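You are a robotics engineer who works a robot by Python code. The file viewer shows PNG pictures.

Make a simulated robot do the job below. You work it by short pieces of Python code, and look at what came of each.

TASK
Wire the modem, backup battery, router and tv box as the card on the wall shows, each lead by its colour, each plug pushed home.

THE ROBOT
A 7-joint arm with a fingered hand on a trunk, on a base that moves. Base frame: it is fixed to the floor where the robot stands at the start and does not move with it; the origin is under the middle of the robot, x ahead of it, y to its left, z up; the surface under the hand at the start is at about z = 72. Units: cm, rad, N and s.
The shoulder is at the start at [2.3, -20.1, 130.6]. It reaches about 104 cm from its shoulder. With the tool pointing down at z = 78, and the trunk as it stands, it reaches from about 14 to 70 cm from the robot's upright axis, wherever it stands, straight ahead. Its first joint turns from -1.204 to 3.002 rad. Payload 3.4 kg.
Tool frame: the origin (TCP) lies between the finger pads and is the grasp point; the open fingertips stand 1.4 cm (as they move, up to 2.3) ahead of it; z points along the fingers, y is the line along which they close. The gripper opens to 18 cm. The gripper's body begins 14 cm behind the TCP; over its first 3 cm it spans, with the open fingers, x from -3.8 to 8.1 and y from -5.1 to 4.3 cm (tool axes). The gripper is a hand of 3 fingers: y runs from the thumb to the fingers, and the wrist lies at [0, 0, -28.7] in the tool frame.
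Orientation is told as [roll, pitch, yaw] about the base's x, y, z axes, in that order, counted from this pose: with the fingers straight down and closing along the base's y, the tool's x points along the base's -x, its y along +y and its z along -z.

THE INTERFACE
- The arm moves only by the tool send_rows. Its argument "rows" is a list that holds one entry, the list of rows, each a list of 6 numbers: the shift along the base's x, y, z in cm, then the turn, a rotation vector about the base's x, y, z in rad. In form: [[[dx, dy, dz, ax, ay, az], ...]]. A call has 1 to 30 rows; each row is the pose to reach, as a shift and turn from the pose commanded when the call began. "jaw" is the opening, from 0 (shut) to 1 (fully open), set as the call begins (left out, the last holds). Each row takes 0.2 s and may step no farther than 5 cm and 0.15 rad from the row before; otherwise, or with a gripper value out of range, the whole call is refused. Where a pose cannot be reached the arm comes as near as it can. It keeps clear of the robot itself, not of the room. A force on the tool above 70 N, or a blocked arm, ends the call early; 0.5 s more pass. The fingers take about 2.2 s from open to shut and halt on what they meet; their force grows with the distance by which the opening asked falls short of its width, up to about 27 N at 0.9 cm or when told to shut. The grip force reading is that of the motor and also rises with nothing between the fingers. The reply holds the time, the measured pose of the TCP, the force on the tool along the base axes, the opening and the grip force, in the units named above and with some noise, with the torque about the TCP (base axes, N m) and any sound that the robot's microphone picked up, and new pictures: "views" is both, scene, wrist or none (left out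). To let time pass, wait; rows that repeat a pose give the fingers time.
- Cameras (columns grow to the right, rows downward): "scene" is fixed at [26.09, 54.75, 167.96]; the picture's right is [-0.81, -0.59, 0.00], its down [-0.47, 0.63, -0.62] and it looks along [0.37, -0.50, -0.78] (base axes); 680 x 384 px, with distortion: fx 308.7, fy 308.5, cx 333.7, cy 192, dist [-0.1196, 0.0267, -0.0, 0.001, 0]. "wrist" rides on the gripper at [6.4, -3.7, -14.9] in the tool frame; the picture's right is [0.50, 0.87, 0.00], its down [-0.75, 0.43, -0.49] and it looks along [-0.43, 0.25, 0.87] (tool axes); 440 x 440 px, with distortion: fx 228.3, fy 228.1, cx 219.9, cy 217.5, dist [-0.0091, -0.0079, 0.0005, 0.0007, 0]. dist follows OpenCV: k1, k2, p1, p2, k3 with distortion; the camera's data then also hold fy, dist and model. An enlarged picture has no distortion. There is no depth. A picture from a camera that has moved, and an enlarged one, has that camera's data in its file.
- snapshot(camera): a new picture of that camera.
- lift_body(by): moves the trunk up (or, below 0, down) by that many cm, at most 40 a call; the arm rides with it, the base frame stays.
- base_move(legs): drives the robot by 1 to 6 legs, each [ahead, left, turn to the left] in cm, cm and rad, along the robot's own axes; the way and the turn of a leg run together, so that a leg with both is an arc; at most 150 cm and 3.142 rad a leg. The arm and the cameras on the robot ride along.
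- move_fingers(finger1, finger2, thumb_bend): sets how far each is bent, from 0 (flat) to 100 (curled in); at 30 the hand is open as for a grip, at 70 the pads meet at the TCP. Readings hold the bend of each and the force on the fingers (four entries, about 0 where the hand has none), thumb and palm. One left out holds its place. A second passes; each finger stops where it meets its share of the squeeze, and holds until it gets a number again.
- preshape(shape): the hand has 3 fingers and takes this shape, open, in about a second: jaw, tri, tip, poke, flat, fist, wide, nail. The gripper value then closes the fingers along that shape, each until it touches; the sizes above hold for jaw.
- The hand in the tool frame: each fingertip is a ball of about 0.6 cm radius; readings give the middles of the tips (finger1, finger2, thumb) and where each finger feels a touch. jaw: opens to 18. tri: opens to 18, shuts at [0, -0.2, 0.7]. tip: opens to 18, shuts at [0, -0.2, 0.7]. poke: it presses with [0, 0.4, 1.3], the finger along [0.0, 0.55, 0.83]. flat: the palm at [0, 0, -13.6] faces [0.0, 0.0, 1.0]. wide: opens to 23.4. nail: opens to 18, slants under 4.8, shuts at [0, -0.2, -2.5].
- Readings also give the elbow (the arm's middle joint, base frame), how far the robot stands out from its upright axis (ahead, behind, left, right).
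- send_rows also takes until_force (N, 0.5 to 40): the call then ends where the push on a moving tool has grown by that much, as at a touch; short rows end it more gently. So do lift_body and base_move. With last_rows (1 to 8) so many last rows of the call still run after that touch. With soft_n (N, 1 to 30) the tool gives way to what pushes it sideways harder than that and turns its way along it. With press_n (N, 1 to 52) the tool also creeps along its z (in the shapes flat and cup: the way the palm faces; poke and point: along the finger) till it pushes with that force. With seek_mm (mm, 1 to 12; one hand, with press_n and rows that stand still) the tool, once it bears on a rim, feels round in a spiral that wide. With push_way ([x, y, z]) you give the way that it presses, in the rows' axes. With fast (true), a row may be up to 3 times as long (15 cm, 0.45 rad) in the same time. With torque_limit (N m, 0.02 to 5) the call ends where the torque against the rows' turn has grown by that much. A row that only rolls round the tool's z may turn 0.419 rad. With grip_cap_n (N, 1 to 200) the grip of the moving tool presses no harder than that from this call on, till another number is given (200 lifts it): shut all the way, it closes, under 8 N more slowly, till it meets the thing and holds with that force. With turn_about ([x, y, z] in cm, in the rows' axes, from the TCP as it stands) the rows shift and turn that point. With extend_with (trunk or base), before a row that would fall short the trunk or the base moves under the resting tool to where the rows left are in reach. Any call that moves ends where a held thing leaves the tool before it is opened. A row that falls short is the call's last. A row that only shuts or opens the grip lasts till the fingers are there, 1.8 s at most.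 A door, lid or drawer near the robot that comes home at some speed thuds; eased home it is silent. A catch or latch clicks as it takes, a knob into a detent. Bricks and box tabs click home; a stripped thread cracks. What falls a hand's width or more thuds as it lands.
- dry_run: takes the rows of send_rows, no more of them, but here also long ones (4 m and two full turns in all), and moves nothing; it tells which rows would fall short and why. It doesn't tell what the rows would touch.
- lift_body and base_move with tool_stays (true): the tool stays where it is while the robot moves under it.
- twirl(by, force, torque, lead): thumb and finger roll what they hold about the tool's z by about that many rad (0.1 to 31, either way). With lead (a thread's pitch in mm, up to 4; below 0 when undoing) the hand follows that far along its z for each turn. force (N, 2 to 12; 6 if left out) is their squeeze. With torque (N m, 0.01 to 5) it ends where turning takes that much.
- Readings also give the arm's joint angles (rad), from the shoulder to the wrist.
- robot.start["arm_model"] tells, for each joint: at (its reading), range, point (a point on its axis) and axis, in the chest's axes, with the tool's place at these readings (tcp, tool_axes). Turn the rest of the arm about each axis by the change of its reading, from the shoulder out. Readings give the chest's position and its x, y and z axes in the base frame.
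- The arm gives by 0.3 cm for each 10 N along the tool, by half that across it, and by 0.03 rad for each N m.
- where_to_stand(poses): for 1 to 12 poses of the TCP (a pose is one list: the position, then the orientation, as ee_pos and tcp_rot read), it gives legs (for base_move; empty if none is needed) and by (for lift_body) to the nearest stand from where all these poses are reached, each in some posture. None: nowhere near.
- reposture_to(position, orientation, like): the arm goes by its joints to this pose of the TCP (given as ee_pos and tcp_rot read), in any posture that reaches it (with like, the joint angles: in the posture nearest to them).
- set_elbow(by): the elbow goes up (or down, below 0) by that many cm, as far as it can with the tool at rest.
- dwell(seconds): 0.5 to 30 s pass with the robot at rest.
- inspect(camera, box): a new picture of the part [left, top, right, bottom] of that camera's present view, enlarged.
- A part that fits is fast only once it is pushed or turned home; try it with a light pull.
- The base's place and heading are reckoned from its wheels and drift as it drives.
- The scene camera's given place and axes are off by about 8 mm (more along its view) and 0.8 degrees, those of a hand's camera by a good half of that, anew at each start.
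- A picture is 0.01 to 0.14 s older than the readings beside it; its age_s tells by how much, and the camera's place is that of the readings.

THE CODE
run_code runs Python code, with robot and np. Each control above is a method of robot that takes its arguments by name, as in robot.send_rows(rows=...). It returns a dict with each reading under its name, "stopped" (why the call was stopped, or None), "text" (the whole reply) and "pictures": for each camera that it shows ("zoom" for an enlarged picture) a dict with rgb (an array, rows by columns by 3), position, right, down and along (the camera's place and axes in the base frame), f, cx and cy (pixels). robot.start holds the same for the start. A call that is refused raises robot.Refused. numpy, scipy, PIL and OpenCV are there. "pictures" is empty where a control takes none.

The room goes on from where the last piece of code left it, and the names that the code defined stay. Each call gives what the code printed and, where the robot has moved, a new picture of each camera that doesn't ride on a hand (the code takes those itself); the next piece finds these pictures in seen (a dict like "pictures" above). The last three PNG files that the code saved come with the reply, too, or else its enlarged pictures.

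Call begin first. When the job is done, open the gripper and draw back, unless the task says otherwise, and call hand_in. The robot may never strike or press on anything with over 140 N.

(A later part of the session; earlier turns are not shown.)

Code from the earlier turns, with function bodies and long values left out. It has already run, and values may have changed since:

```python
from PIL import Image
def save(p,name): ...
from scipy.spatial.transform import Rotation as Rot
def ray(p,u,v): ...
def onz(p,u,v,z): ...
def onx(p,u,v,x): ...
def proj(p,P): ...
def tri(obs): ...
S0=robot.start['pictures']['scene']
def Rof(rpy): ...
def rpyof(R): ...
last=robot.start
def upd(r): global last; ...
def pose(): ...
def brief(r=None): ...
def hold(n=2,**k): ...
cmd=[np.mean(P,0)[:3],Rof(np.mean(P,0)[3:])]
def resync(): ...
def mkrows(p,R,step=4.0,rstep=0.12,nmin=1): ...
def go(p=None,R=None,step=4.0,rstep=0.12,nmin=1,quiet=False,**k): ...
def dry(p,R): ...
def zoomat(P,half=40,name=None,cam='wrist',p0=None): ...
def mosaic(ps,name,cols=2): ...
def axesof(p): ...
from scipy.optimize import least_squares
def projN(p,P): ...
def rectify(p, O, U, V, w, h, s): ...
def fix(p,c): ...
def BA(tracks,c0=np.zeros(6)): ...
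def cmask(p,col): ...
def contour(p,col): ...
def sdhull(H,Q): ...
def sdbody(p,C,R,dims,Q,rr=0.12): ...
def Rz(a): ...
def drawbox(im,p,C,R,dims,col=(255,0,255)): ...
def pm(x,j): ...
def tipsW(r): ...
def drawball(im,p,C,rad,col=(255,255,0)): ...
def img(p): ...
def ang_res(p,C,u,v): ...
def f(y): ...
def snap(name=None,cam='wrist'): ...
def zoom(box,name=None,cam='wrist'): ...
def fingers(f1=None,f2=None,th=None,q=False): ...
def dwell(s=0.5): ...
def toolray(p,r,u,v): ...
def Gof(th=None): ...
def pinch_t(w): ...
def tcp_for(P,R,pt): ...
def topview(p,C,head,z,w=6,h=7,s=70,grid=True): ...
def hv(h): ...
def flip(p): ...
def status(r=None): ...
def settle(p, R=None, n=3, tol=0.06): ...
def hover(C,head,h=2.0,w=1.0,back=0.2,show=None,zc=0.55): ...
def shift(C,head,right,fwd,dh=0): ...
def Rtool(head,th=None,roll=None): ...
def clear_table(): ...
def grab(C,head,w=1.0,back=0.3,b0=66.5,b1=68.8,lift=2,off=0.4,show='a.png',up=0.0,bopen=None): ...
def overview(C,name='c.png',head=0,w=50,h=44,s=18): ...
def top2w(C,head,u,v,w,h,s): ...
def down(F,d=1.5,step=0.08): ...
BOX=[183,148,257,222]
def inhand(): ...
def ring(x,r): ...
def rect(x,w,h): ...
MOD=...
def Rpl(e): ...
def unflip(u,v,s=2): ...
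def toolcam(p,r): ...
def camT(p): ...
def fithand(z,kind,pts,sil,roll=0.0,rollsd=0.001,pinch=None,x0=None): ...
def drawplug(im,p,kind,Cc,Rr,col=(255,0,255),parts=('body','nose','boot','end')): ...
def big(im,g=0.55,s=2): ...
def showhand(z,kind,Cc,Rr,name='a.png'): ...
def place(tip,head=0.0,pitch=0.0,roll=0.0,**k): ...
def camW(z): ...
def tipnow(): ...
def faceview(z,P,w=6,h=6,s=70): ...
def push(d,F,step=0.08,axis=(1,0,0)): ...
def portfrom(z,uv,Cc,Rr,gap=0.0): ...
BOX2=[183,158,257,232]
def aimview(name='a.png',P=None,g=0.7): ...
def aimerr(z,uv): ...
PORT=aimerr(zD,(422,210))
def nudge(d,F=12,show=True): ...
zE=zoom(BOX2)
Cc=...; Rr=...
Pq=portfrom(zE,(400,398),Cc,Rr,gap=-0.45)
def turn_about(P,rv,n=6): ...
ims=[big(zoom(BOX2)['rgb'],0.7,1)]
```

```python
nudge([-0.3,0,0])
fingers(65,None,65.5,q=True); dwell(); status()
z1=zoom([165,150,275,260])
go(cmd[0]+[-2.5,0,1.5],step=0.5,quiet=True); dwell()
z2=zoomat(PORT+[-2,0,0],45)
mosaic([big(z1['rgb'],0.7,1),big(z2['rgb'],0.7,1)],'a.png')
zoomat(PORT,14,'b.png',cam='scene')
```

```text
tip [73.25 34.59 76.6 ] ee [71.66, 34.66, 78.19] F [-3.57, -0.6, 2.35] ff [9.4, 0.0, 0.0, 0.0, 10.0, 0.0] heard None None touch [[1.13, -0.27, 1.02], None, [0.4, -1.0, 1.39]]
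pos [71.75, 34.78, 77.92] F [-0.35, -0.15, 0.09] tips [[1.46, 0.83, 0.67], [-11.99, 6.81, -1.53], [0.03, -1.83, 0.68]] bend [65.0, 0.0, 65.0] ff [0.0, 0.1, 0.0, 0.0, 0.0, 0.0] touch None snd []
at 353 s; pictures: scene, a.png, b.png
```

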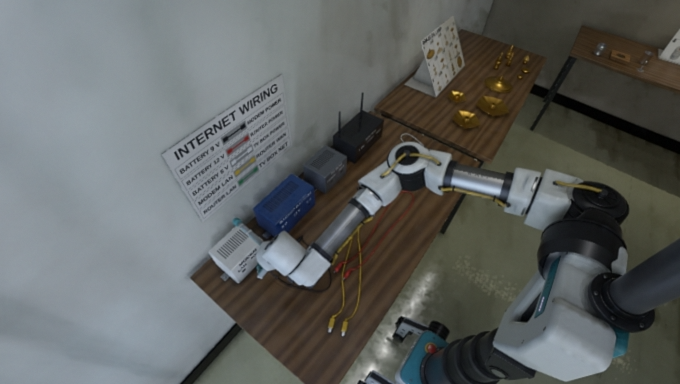

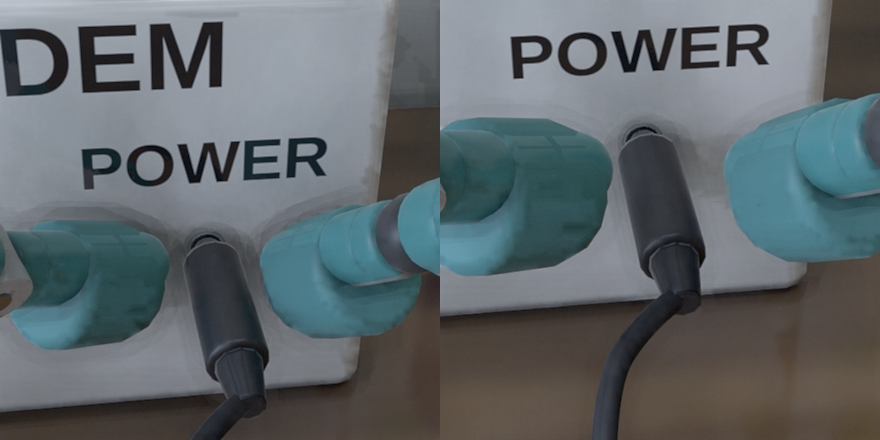

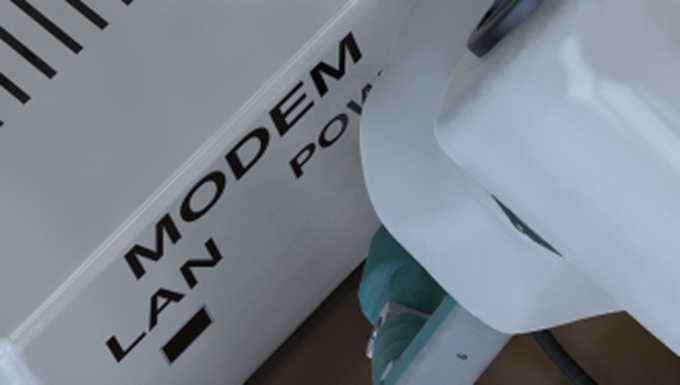

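```python
fingers(55,None,55,q=True)
R=Rtool(0,np.radians(0),0); go([64,34.66,84],R,step=2,quiet=True); dwell()
print(tipsW(last))
zT=zoomat(PORT+[-1.8,0,0],37)
R=Rtool(0,np.radians(45),0); go(tcp_for([65.5,34.66,79],R,pinch_t(0.7)),R,step=2,quiet=True); dwell()
zR=zoomat(PORT+[-1.8,0,0],37); print(last['joint angles'],last['elbow'])
mosaic([big(zT['rgb'],0.8),big(zR['rgb'],0.8)],'a.png')
```

```text
[[61.95 38.11 83.4 ]
 [77.84 34.56 85.64]
 [62.11 31.16 83.33]]
[1.41, 0.08, -2.0, 1.665, 0.482, -1.37, 0.908] [41.29, 0.06, 111.19]
at 359 s; pictures: scene, a.png
```

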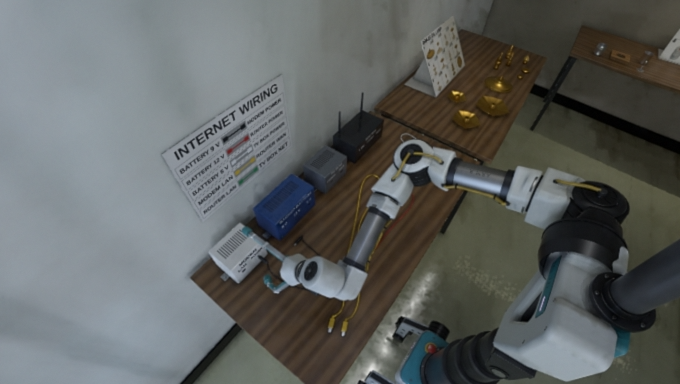

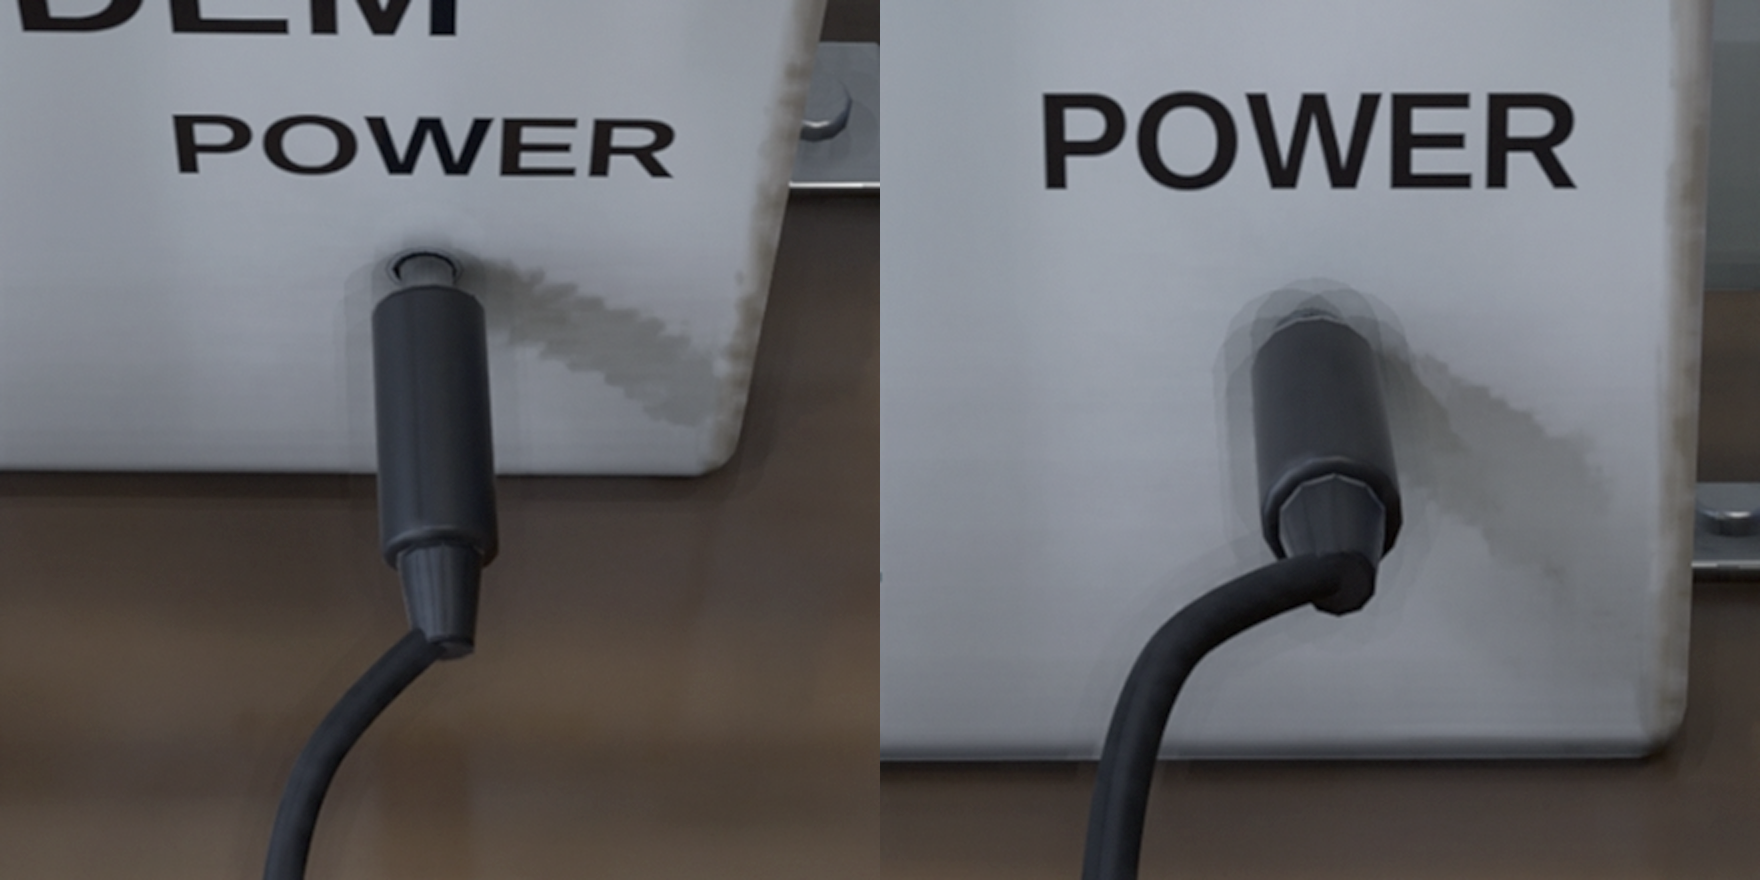

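```python
def fitworld(obs,kind,C0,e0=(0,0,0),rollsd=0.001,zprior=None,pitchsd=1.0):
    M=MOD[kind]
    def f(x):
        Cc=x[:3]; Rr=Rpl(x[3:6]); res=[]
        for q,pts,sil in obs:
            s=q['f']/np.linalg.norm(Cc-q['position'])
            for m,(u,v) in pts: res+=list((projN(q,Cc+Rr@np.array(m,float))[0]-unflip(u,v))/s/0.02)
            for part,(u,v) in sil: res.append(sdhull(projN(q,Cc+M[part]@Rr.T),np.array([unflip(u,v)]))[0]/s/0.02)
        res+=[(x[3]-e0[0])/rollsd,(x[4]-e0[1])/pitchsd]
        if zprior is not None: res.append((x[2]-zprior[0])/zprior[1])
        return np.array(res)
    s=least_squares(f,np.r_[C0,e0]); print('world',s.x[:3],s.x[3:].round(3).tolist(),'res',s.fun.round(1).tolist())
    return s.x[:3],Rpl(s.x[3:6])
WC,WR=fitworld([(zT,[((-2.3,0,0),(449,647)),((-1.4,0,0),(440,555))],[('body',(428,286)),('body',(373,315)),('body',(484,310))]),(zR,[((-2.3,0,0),(461,583)),((-1.4,0,0),(452,523))],[('body',(440,319)),('body',(382,520)),('body',(523,520))])],'barrel',PORT+[-1.9,0,0])
o,d=ray(zT,*unflip(424,268)); A=np.c_[d,-WR[:,0]]; t=np.linalg.lstsq(A,WC-o,rcond=None)[0]; print('mouth along plug',t[1],WC+WR[:,0]*t[1],'gap',t[1]-1.4)
```

```text
world [70.82 34.58 76.46] [0.0, -0.096, 0.057] res [-0.4, 1.0, -2.1, -2.5, -1.5, -0.3, -0.3, 0.9, 0.8, 0.1, -0.8, 0.3, -0.5, 0.8, 0.0, -0.1]
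mouth along plug 1.888439873315662 [72.69 34.69 76.65] gap 0.4884398733156621
at 359 s; pictures: none, as the robot has not moved
```

```python
fingers(65,None,65.4,q=True)
R=Rtool(0,np.radians(45),0); PB=WC-1.95*WR[:,0]
go(tcp_for(PB+[0,0,2],R,pinch_t(0.6)),R,step=1,quiet=True)
go(tcp_for(PB+[0,0,0.0],R,pinch_t(0.6)),R,step=0.4,quiet=True); dwell(); status()
z1=zoom(BOX)
fingers(68,None,68.4,q=True); dwell(); status()
z2=zoom(BOX)
mosaic([big(z1['rgb'],0.8,1),big(z2['rgb'],0.8,1)],'a.png'); zoomat(PORT,14,'b.png',cam='scene')
```

```text
pos [68.69, 34.53, 77.1] F [-0.16, 0.02, 0.29] tips [[1.54, 0.95, 0.82], [-11.99, 6.81, -1.53], [0.03, -1.78, 0.64]] bend [65.0, 0.0, 65.0] ff [0.0, 0.0, 0.1, 0.0, 0.0, 0.0] touch None snd []
pos [68.74, 34.61, 77.09] F [-1.46, 0.14, 0.36] tips [[0.85, 0.54, 0.88], [-11.99, 6.81, -1.53], [0.07, -1.04, 0.81]] bend [68.0, 0.0, 69.0] ff [2.2, 0.0, 0.0, 0.0, 0.8, 0.0] touch [[0.51, 0.39, 1.15], None, [0.34, -0.57, 0.94]] snd []
at 365 s; pictures: scene, a.png, b.png
```

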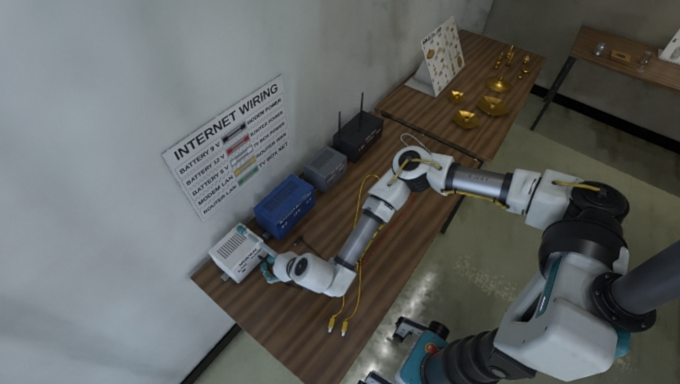

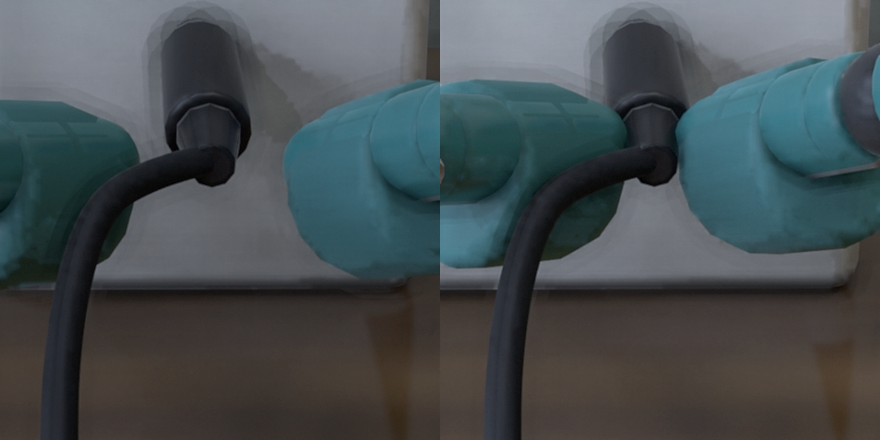

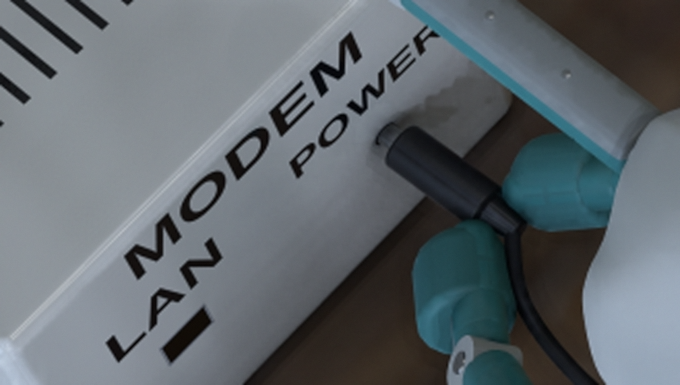

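```python
go(cmd[0]+[-0.15,0,0],nmin=2,quiet=True)
fingers(69.3,None,69.7,q=True); dwell(); status()
def nudge(d,F=25):
    d=np.asarray(d,float); r=upd(robot.send_rows(rows=[[list(map(float,np.r_[d*k/3,0,0,0])) for k in (1,2,3)]],until_force=F))
    hd=r.get('heard')
    if r['stopped']: print('STOP',r['stopped'][:70]); dwell(); resync()
    else: cmd[0]=cmd[0]+d; dwell()
    ff=last['finger forces']; t=last.get('touch')
    print('cmd',cmd[0],'ee',last['ee_pos'],'F',last['mean force'],'ff',ff[0],ff[4],'heard',hd or last.get('heard'),'touch',t and [t[0],t[2]])
    return hd or last.get('heard') or r['stopped']
def scz(P,half=8):
    u,v=proj(S0,P); p=zoom([u-half,v-half,u+half,v+half],cam='scene'); return p['rgb'][:,148:532]
nudge([0,0.1,0.25])
ims=[big(zoom(BOX)['rgb'],0.8,1)]; ss=[scz(PORT+[-1,0,0])]
for i in range(5):
    h=nudge([0.2,0,0]); ims.append(big(zoom(BOX)['rgb'],0.8,1)); ss.append(scz(PORT+[-1,0,0]))
    if h or last['mean force'][0]<-14: break
mosaic(ims,'a.png',3); mosaic(ss,'b.png',3)
```

```text
pos [68.7, 34.6, 77.11] F [-0.17, -0.39, 0.26] tips [[0.82, 0.56, 0.6], [-11.99, 6.81, -1.53], [0.0, -0.84, 0.76]] bend [69.0, 0.0, 69.0] ff [3.7, 0.0, 0.0, 0.0, 4.9, 0.0] touch [[0.62, 0.22, 0.8], None, [0.21, -0.47, 0.82]] snd []
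cmd [68.61 34.57 77.4 ] ee [68.63, 34.67, 77.34] F [0.37, -0.54, -0.22] ff 3.3 4.8 heard None touch [[0.64, 0.3, 0.83], [0.22, -0.47, 0.8]]
cmd [68.81 34.57 77.4 ] ee [68.79, 34.56, 77.26] F [-2.51, -0.58, 0.38] ff 4.0 5.3 heard None touch [[0.56, 0.2, 0.79], [0.22, -0.5, 0.78]]
cmd [69.01 34.57 77.4 ] ee [68.72, 34.69, 77.38] F [-4.54, -0.57, 0.08] ff 4.0 6.0 heard None touch [[0.6, 0.14, 0.82], [0.12, -0.54, 0.78]]
cmd [69.21 34.57 77.4 ] ee [68.87, 34.72, 77.34] F [-7.06, 0.53, -0.59] ff 6.4 5.0 heard None touch [[0.67, 0.57, 1.03], [0.03, -0.29, 0.92]]
cmd [69.41 34.57 77.4 ] ee [69.01, 34.68, 77.38] F [-5.84, 0.0, 0.06] ff 6.8 4.4 heard None touch [[0.58, 0.18, 0.9], [-0.02, -0.86, 1.02]]
cmd [69.61 34.57 77.4 ] ee [69.0, 34.95, 77.34] F [-7.82, 0.97, -0.16] ff 8.7 4.9 heard None touch [[0.39, 0.37, 0.86], [0.02, -0.56, 0.91]]
at 376 s; pictures: scene, a.png, b.png
```

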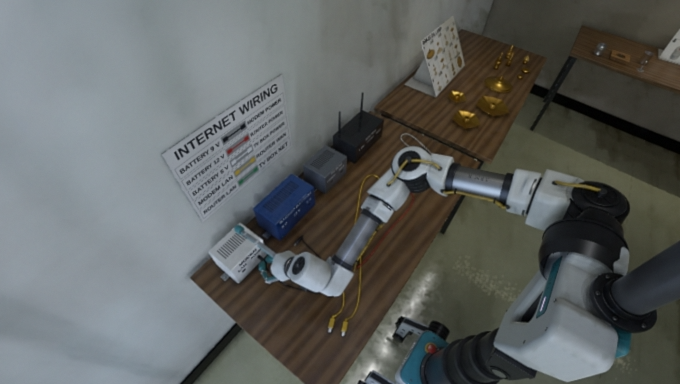

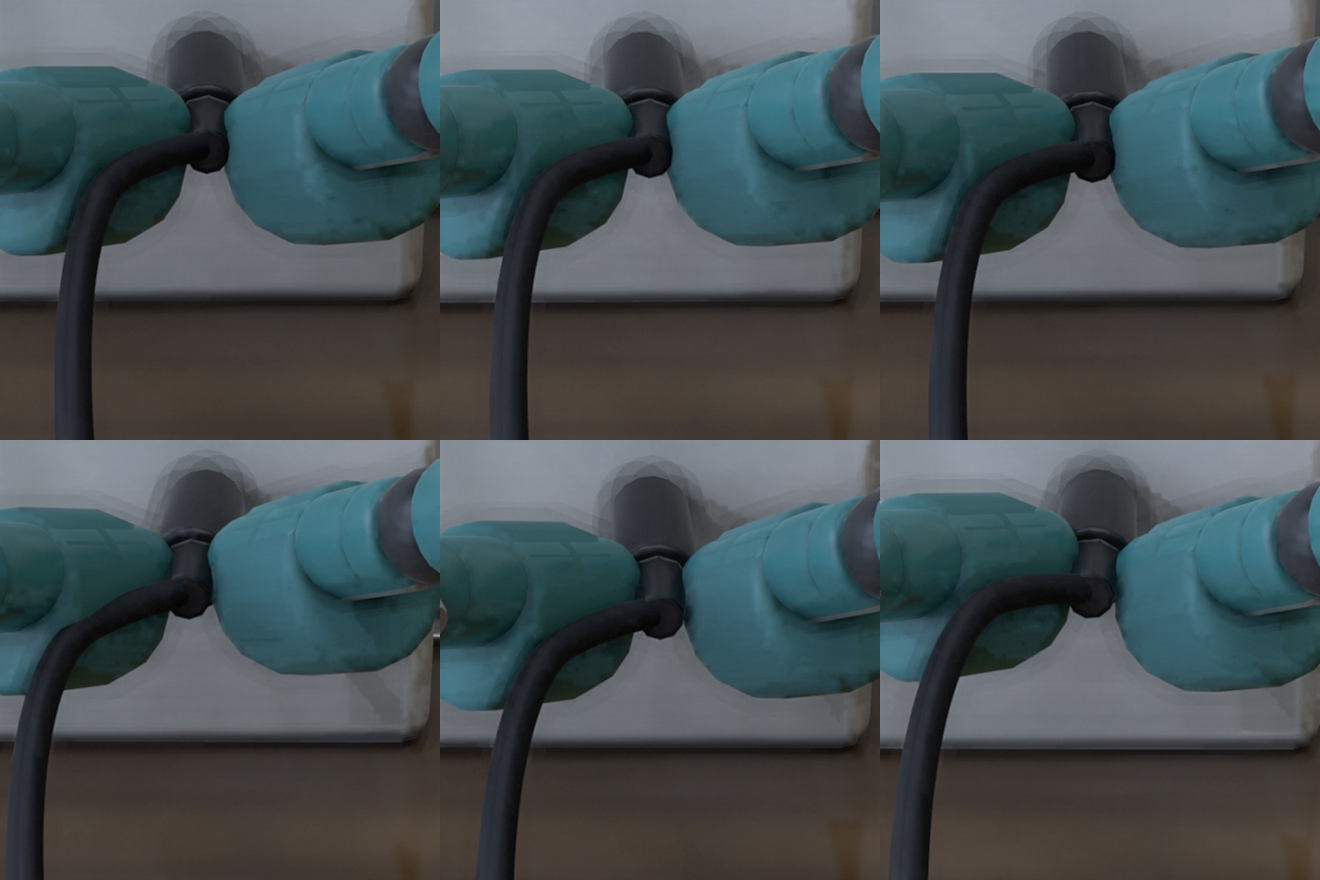

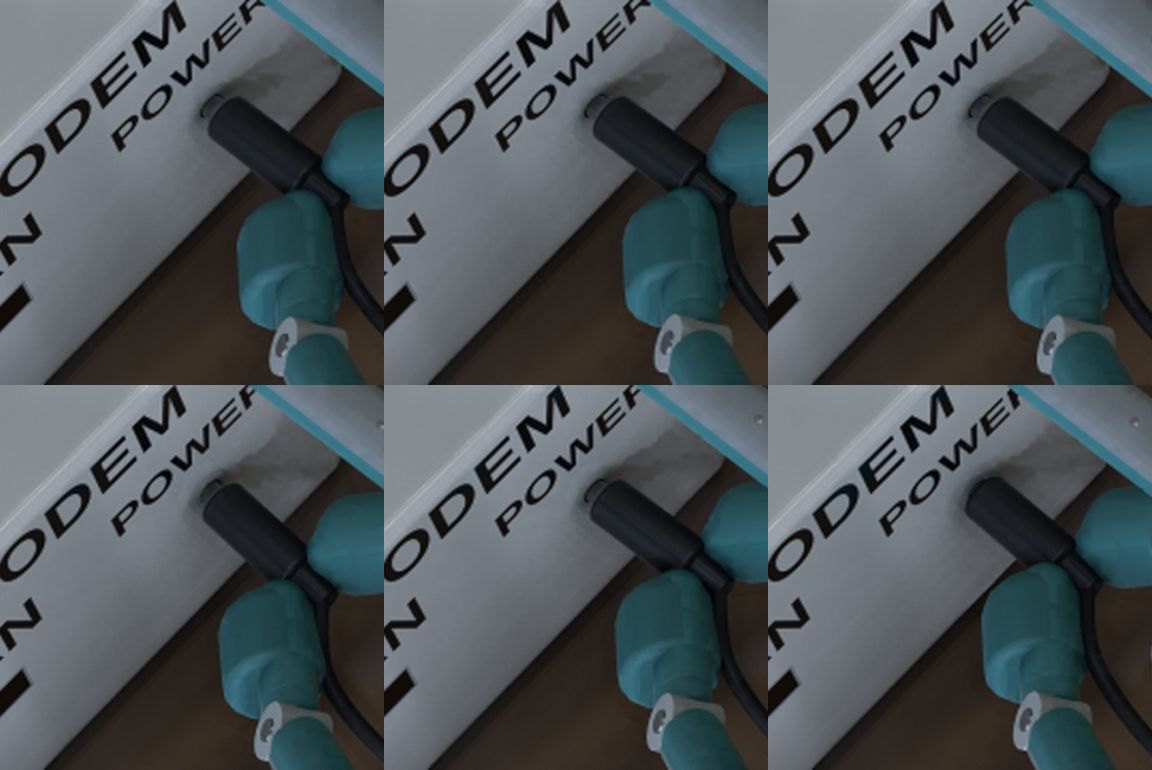

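```python
ims=[];ss=[]
for i in range(4):
    h=nudge([0.17,0,0]); ims.append(big(zoom(BOX)['rgb'],0.8,1)); ss.append(scz(PORT+[-1,0,0]))
    if last['mean force'][0]<-12.5: break
mosaic(ims,'a.png',4); mosaic(ss,'b.png',4)
```

```text
cmd [69.78 34.57 77.4 ] ee [69.6, 34.58, 77.2] F [-3.4, -1.3, -0.78] ff 3.9 0.5 heard snap touch [[0.68, 0.33, 0.76], [0.1, -0.55, 0.76]]
STOP stopped in row 3: the held thing left the tool; the commanded pose is 
cmd [70.04 34.29 77.96] ee [70.04, 34.29, 77.96] F [-0.42, -3.81, 7.84] ff 8.6 0.0 heard None touch [[1.01, 0.05, 1.25], None]
cmd [70.21 34.29 77.96] ee [70.1, 34.54, 77.62] F [-3.32, -3.87, 7.19] ff 0.0 0.9 heard None touch [None, [0.38, -0.53, 0.87]]
cmd [70.38 34.29 77.96] ee [70.11, 34.75, 77.62] F [-2.38, 3.16, 0.48] ff 9.9 7.0 heard None touch [[0.58, 0.26, 1.23], [0.3, -0.65, 0.81]]
at 383 s; pictures: scene, a.png, b.png
```

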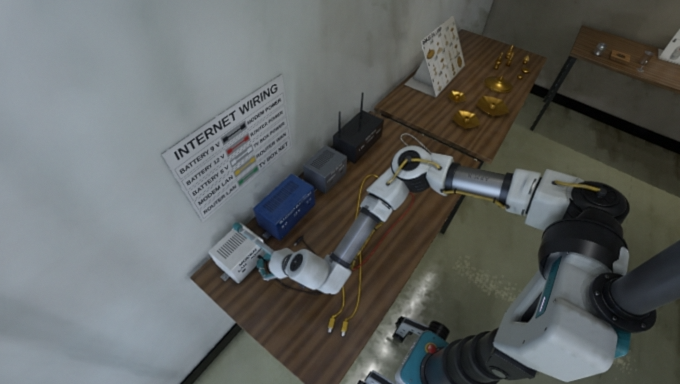

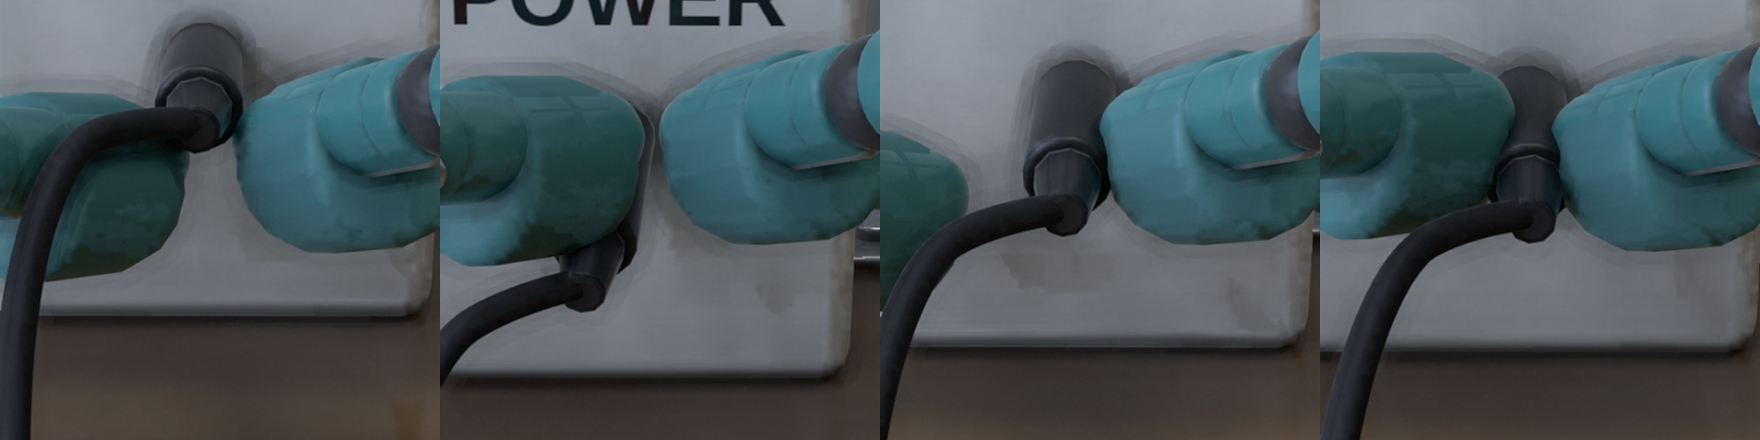

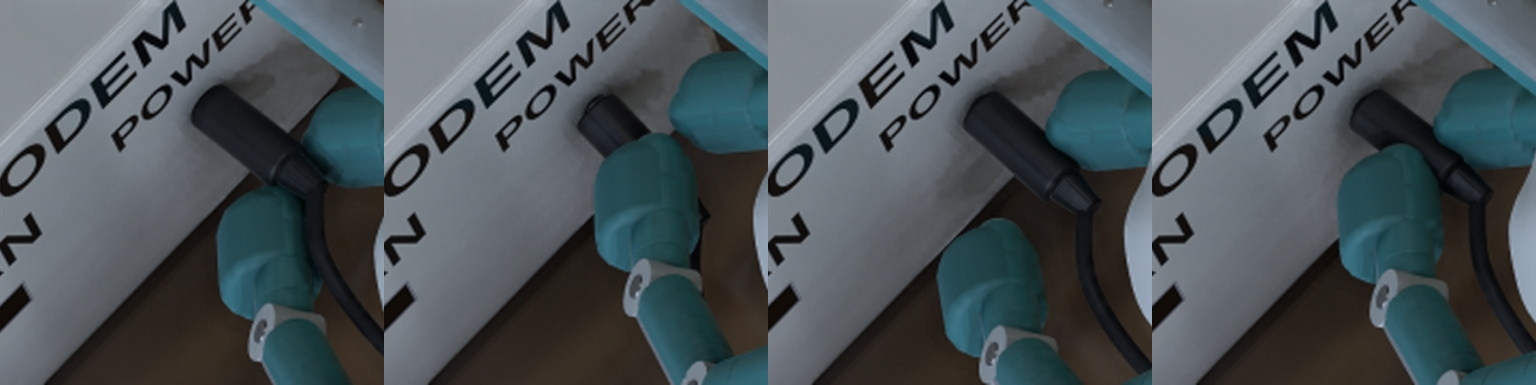

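```python
fingers(60,None,60,q=True); dwell(); status(); resync()
go(cmd[0]+[-1,0,4],step=0.7,quiet=True)
fingers(55,None,55,q=True)
R=Rtool(0,0,0); go([64,34.66,85],R,step=2,quiet=True); dwell()
zT=zoomat(PORT+[-1.8,0,0],37)
mosaic([big(zT['rgb'],0.8)],'a.png',1); zoomat(PORT,14,'b.png',cam='scene')
```

```text
pos [70.11, 34.56, 77.5] F [-0.03, -0.25, -0.24] tips [[2.47, 1.48, 0.81], [-11.99, 6.81, -1.53], [-0.09, -2.94, 0.78]] bend [60.0, 0.0, 60.0] ff [0.0, 0.0, 0.0, 0.1, 0.0, 0.0] touch None snd []
at 390 s; pictures: scene, a.png, b.png
```

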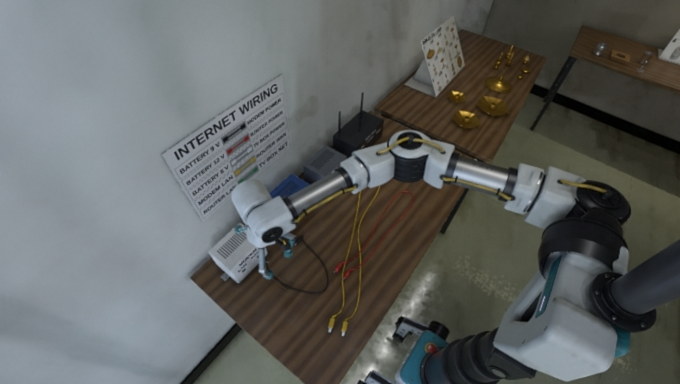

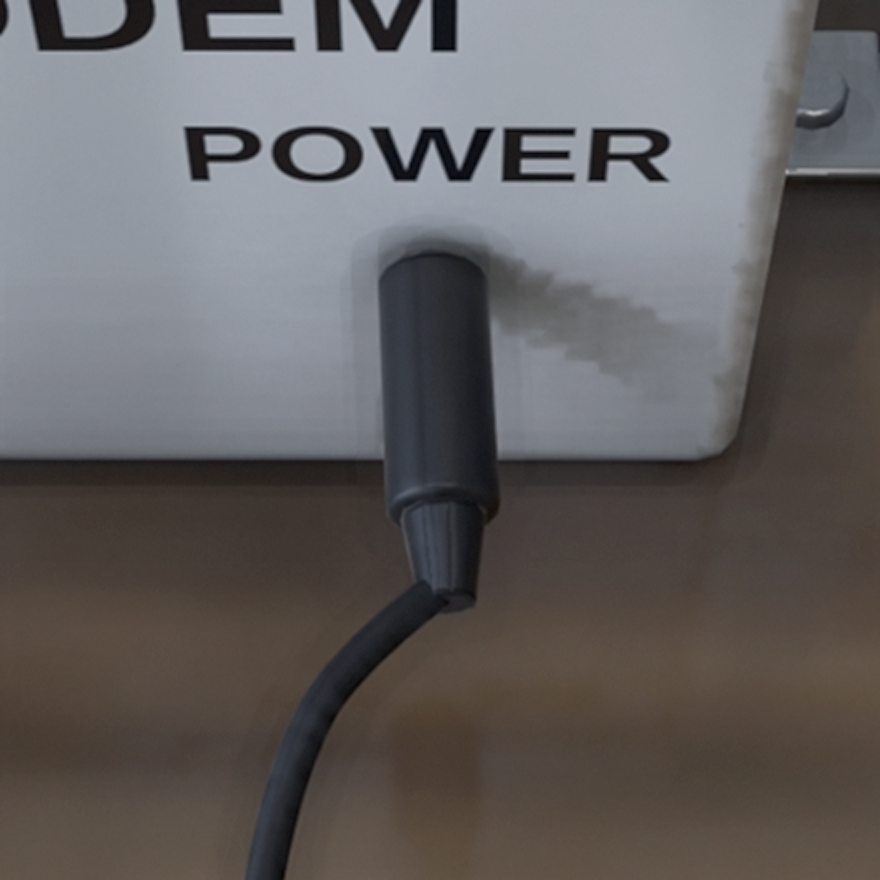

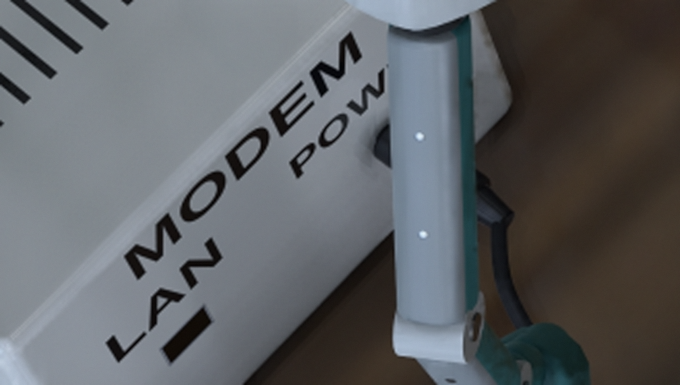

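```python
go([62,34.66,89],quiet=True)
fingers(55,55,55,q=True); dwell(1)
R=Rtool(np.pi/2,0,0); print(dry([71,36,89],R)[:80])
go([66,36,89],R,quiet=True); go([71,36,88],R,quiet=True); dwell()
w=snap(); zS=zoomat(PORT+[-1.5,0,0],37,p0=w); print(zS['position'])
mosaic([big(zS['rgb'],0.8),big(w['rgb'],0.8)],'a.png')
```

```text
would fall short: row 6 (row 6: joint 2 at its end (1 is at the shoulder); short
[ 70.65  28.44 103.39]
at 399 s; pictures: scene, a.png
```

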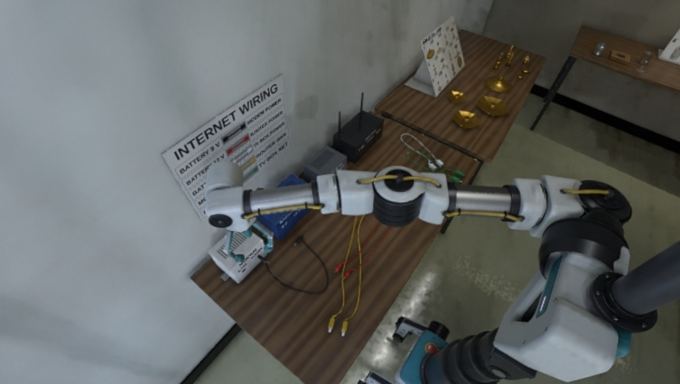

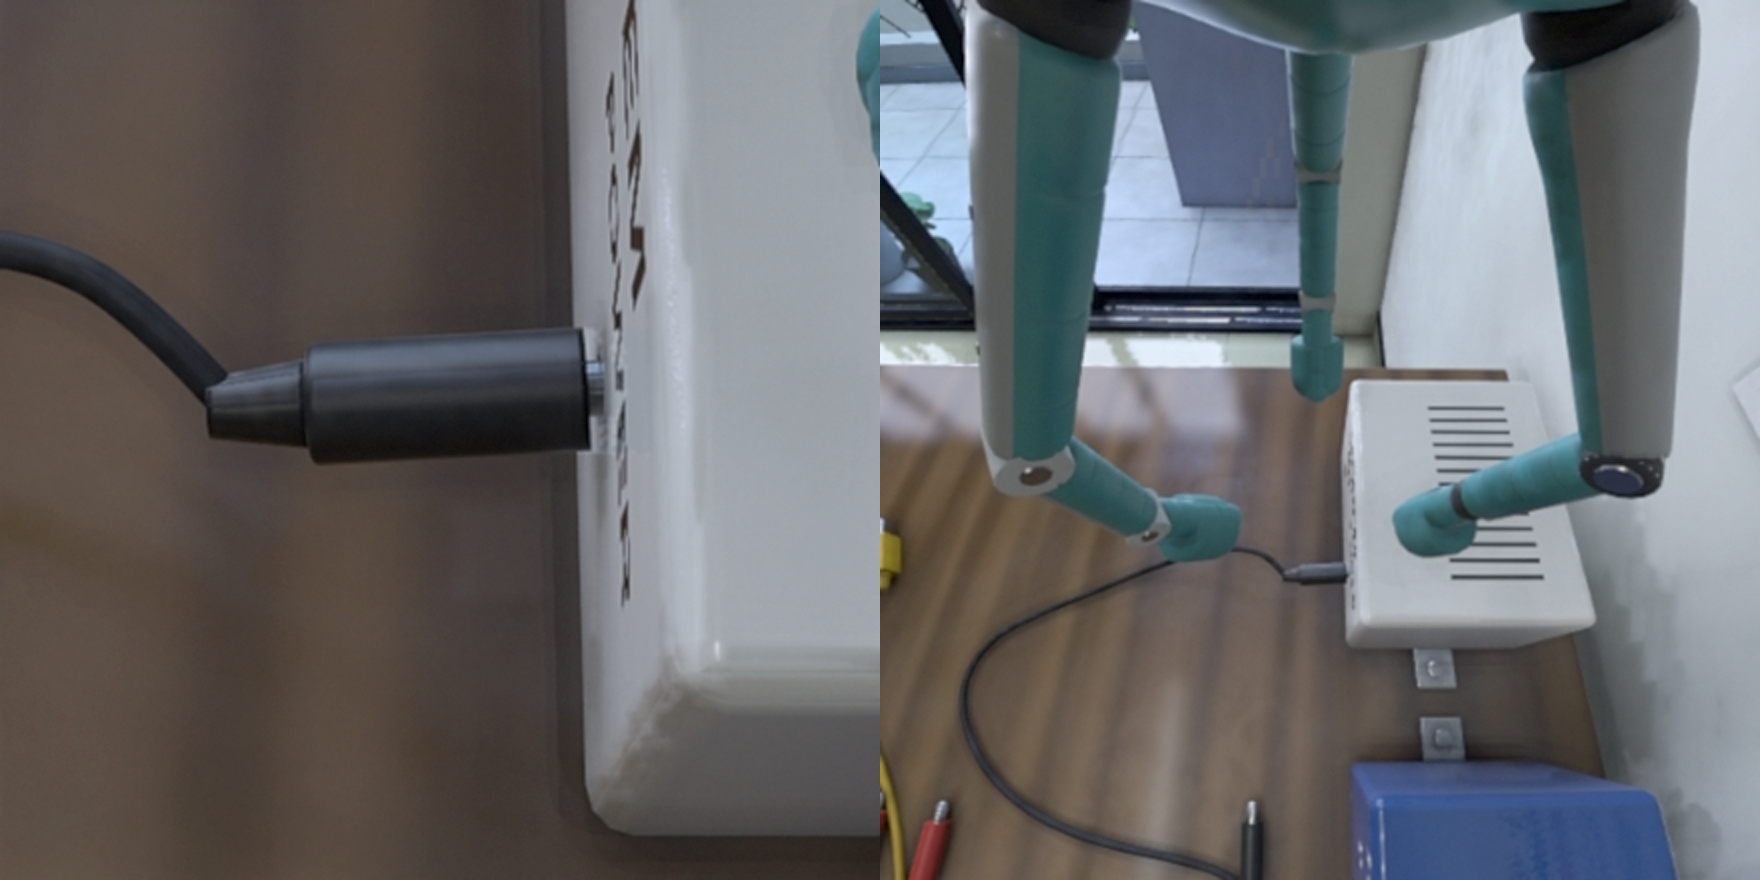

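```python
def safe_go(p,R,**k):
    t=dry(p,R)
    if not t.startswith('every row'): print('NOT MOVED:',t[:400]); return None
    return go(p,R,**k)
go([62,34,90],Rtool(0.3,np.radians(20),0),quiet=True)
r=upd(robot.preshape(shape='poke')); dwell(1.5); print(last['fingertips'],last['bend'],last['gripper_width'])
def Rpoke(tilt=np.radians(50),head=0):
    d=np.array([0,np.cos(tilt),np.sin(tilt)]); u=np.array([0,np.sin(tilt),-np.cos(tilt)]); G=np.array([d,np.cross(u,d),u]).T
    return Rz(head)@G.T
R=Rpoke(); safe_go([62,34.6,82],R,step=2); print(last['joint angles'],last['elbow'],tipsW(last))
w=snap('a.png'); zoomat(cmd[0],30,'b.png',cam='scene')
```

```text
OFF by 0.6910861017268402 time_s: 402.0
ee_pos: [61.36, 33.86, 90.22]
tcp_rot: [0.184, -0.302, -0.253]
force: [-0.7, -0.3, -0.2]
wrist_torque: [0.02, 0.02, 0.01]
gripper_width: 5.46
gripper_force: 0.1
shape: fingers
bend: [55.0, 55.0, 55.0]
finger forces: [0.0, 0.0, 0.0, 0.0, 0.0, 0.0]
fingertips: [[3.54, 2.07, 0.85], [-3.5, 2.03, 0.65], [-0.04, -3.96, 0.81]]
joint angles: [1.557, 0.204, -1.632, 1.772, 1.14, -1.41, 0.262]

[[1.47, 0.86, -4.81], [-1.48, 0.73, -4.55], [-0.1, -0.05, 0.64]] [74.0, 74.0, 70.0] 0.01
OFF by 0.863712915267565 time_s: 408.1
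ee_pos: [61.2, 34.36, 82.22]
tcp_rot: [0.874, -0.002, -1.575]
force: [-0.6, 0.4, -0.2]
wrist_torque: [-0.02, -0.01, 0.04]
gripper_width: 0.01
gripper_force: 0.1
shape: poke
bend: [74.0, 74.0, 70.0]
finger forces: [0.0, 0.1, 0.0, 0.0, 0.1, 0.1]
fingertips: [[1.47, 0.86, -4.81], [-1.48, 0.73, -4.55], [-0.1, -0.05, 0.64]]
joint angles: [1.086, 0.126, -1.709, 1.761, 0.129, -1.623, 1.716]
t 408.1 pos [61.2, 34.36, 82.22] rot [0.874, -0.002, -1.575] F [-0.6, 0.4, -0.2] w 0.01 gf 0.1 stop None
[1.086, 0.126, -1.709, 1.761, 0.129, -1.623, 1.716] [36.52, -1.4, 100.29] [[58.07 35.85 85.96]
 [58.17 32.9  85.7 ]
 [61.66 34.26 81.77]]
at 408 s; pictures: scene, a.png, b.png
```

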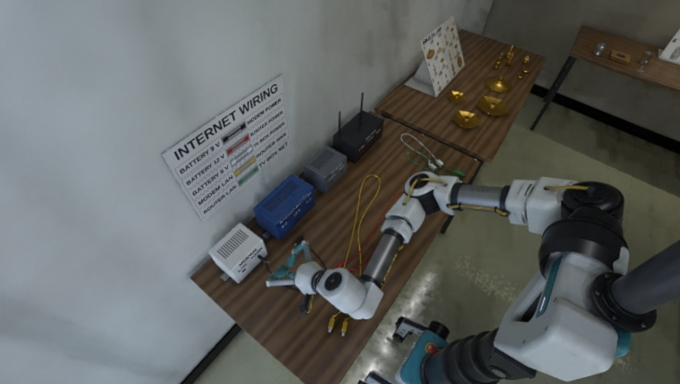

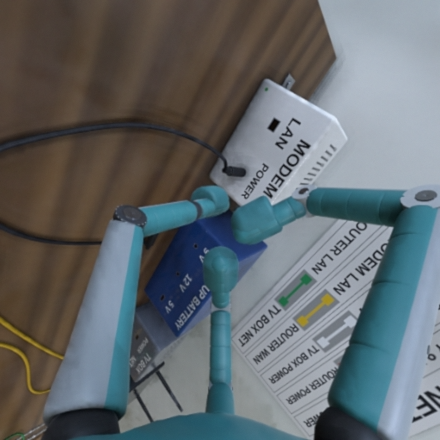

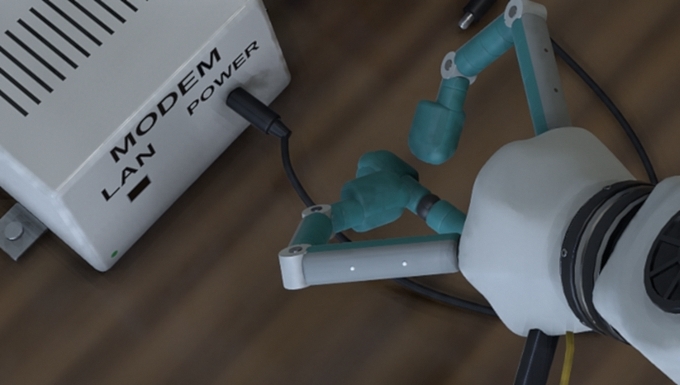

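```python
_go=go
def go(p=None,R=None,**k):
    tgt=cmd[0].copy() if p is None else np.asarray(p,float)
    r=_go(p,R,**k)
    if not r['stopped'] and 'short' in r['text']: print('SHORT:',[l for l in r['text'].split('\n') if 'short' in l]); dwell(); resync()
    return r
dwell(); resync(); R=Rpoke()
zP=zoomat([70,34.6,76.5],37)
E,e=tri([(zS,*unflip(210,412)),(zT,*unflip(453,600))]); print(E,e)
im=img(zP); drawball(im,zP,E,0.25); Image.fromarray(big(im,0.8)).save('a.png')
THT=np.array([-0.05,-0.05,0.66])
go(E+[-3,0,1.5]-R@THT,R,step=1,quiet=True); go(E+[-1.5,0,0]-R@THT,R,step=0.5); dwell(); print(tipsW(last)[2])
zQ=zoomat([69,34.6,76.5],37); im=img(zQ); drawball(im,zQ,E,0.25); drawball(im,zQ,tipsW(last)[2],0.6); Image.fromarray(big(im,0.8)).save('b.png')
zoomat(PORT+[-3,0,0],10,'c.png',cam='scene')
```

```text
[68.7  34.62 76.96] [0.17 0.17]
t 411.8 pos [66.68, 34.75, 77.51] rot [0.873, -0.004, -1.571] F [-0.7, -0.5, -0.4] w 0.01 gf 0.1 stop None
[67.15 34.65 77.04]
at 412 s; pictures: scene, a.png, b.png, c.png
```

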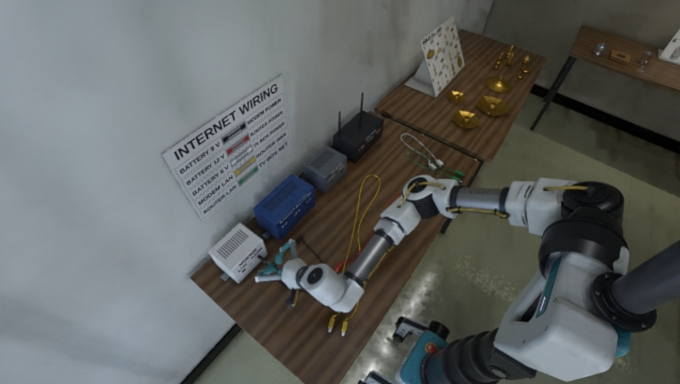

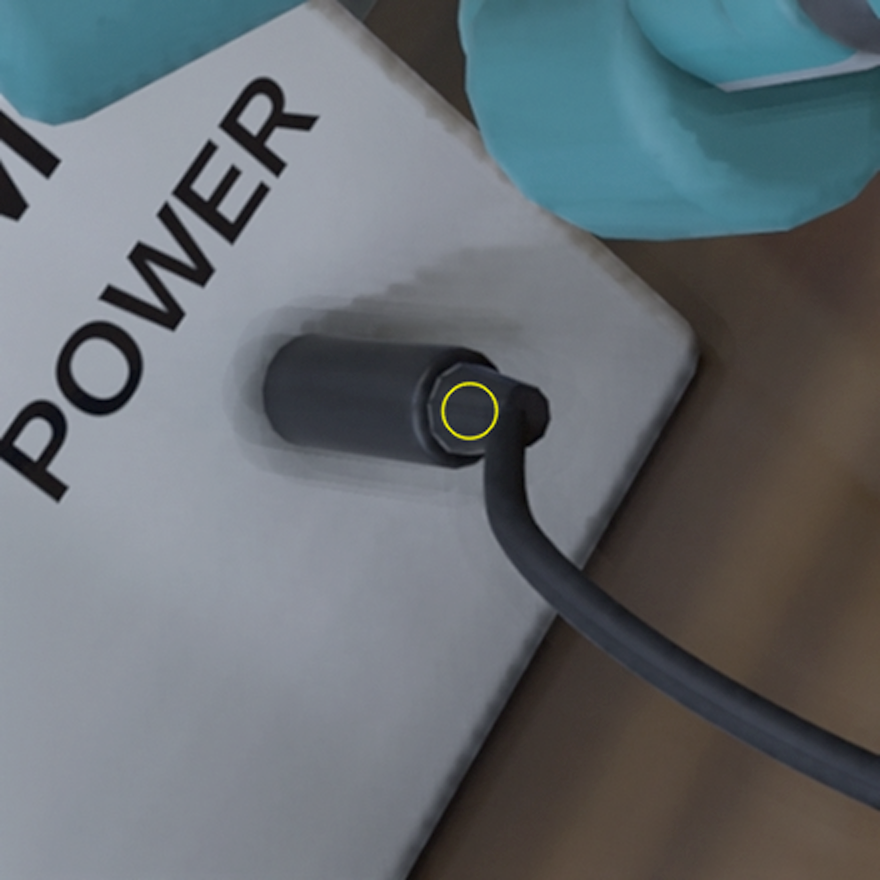

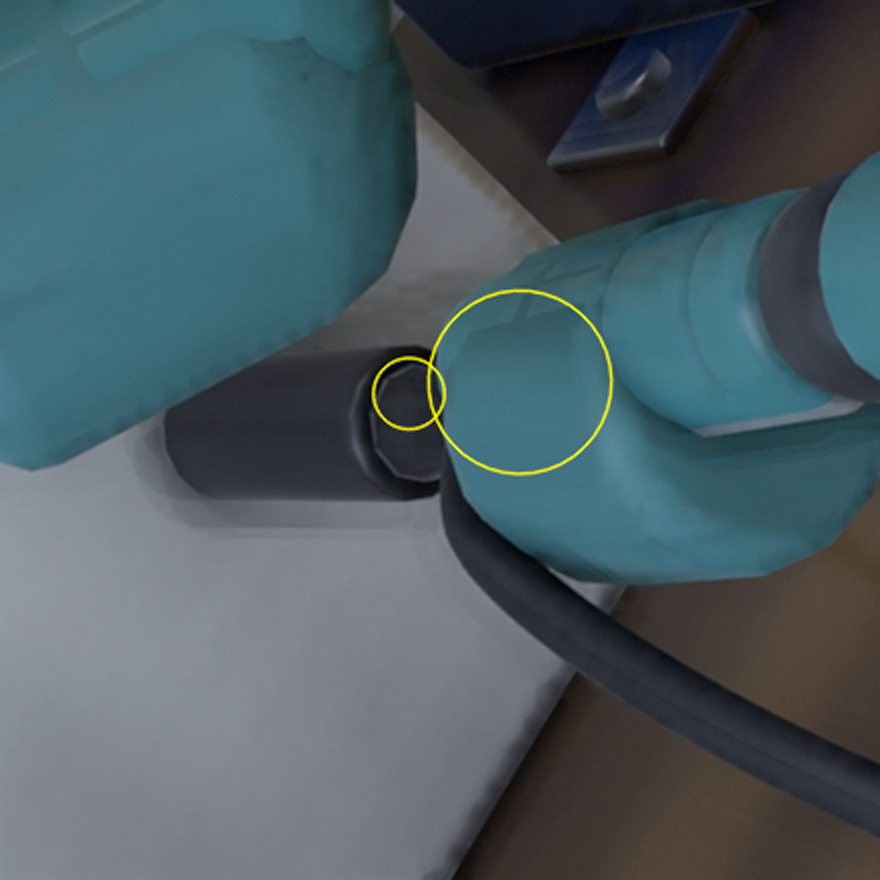

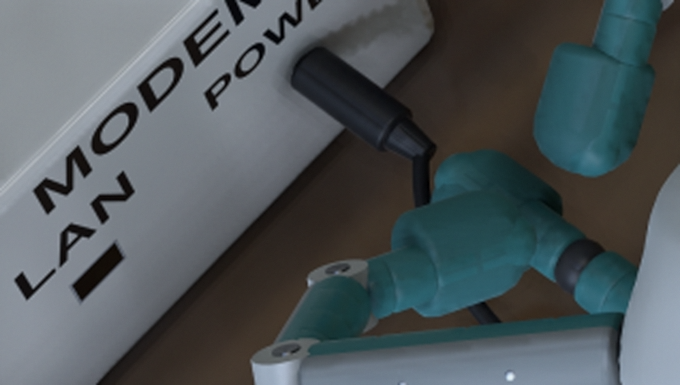

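```python
E1=onx(zP,*unflip(521,414),68.7); E2=onx(camW(zQ),*unflip(420,421),69.6); print(E1,E2,onx(zQ,*unflip(420,421),69.6))
E=np.array([68.7,(E1[1]+E2[1])/2,(E1[2]+E2[2]-0.06)/2]); print(E)
go(E+[-1.3,0,0.03]-R@THT,R,step=0.2); dwell()
def pushx(d,F,step=0.08):
    rows=mkrows(cmd[0]+[d,0,0],cmd[1],step)[:30]
    r=upd(robot.send_rows(rows=[rows],until_force=F)); st=r['stopped']; hd=r.get('heard'); F0=r['force']
    dwell(); 
    if st: resync()
    else: cmd[0]=cmd[0]+np.array(rows[-1][:3])
    print('push:',(st or 'ran through')[:50],'heard',hd,last.get('heard'),'ee',last['ee_pos'],'F',F0,last['mean force'],'ff',last['finger forces'],'touch',last.get('touch'),'tips',last['fingertips'][2])
pushx(1.5,3); s1=scz(PORT+[-1,0,0]); z1=zoomat([70,34.6,76.5],37)
mosaic([s1,big(z1['rgb'],0.8,1)],'a.png')
```

```text
[68.7  34.32 76.46] [69.6  34.38 76.37] [69.6  34.36 76.35]
[68.7  34.35 76.39]
t 413.4 pos [66.97, 34.56, 76.96] rot [0.872, -0.001, -1.57] F [0.0, -0.3, 0.7] w 0.01 gf 0.1 stop None
push: stopped in row 13: the force on the tool changed b heard None None ee [67.52, 34.57, 76.94] F [-3.3, -0.3, 0.0] [-2.34, 0.5, 0.02] ff [0.1, 0.0, 0.0, 0.1, 0.4, 0.0] touch [None, None, [-0.02, 0.43, 1.16]] tips [-0.08, 0.0, 0.69]
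at 417 s; pictures: scene, a.png
```

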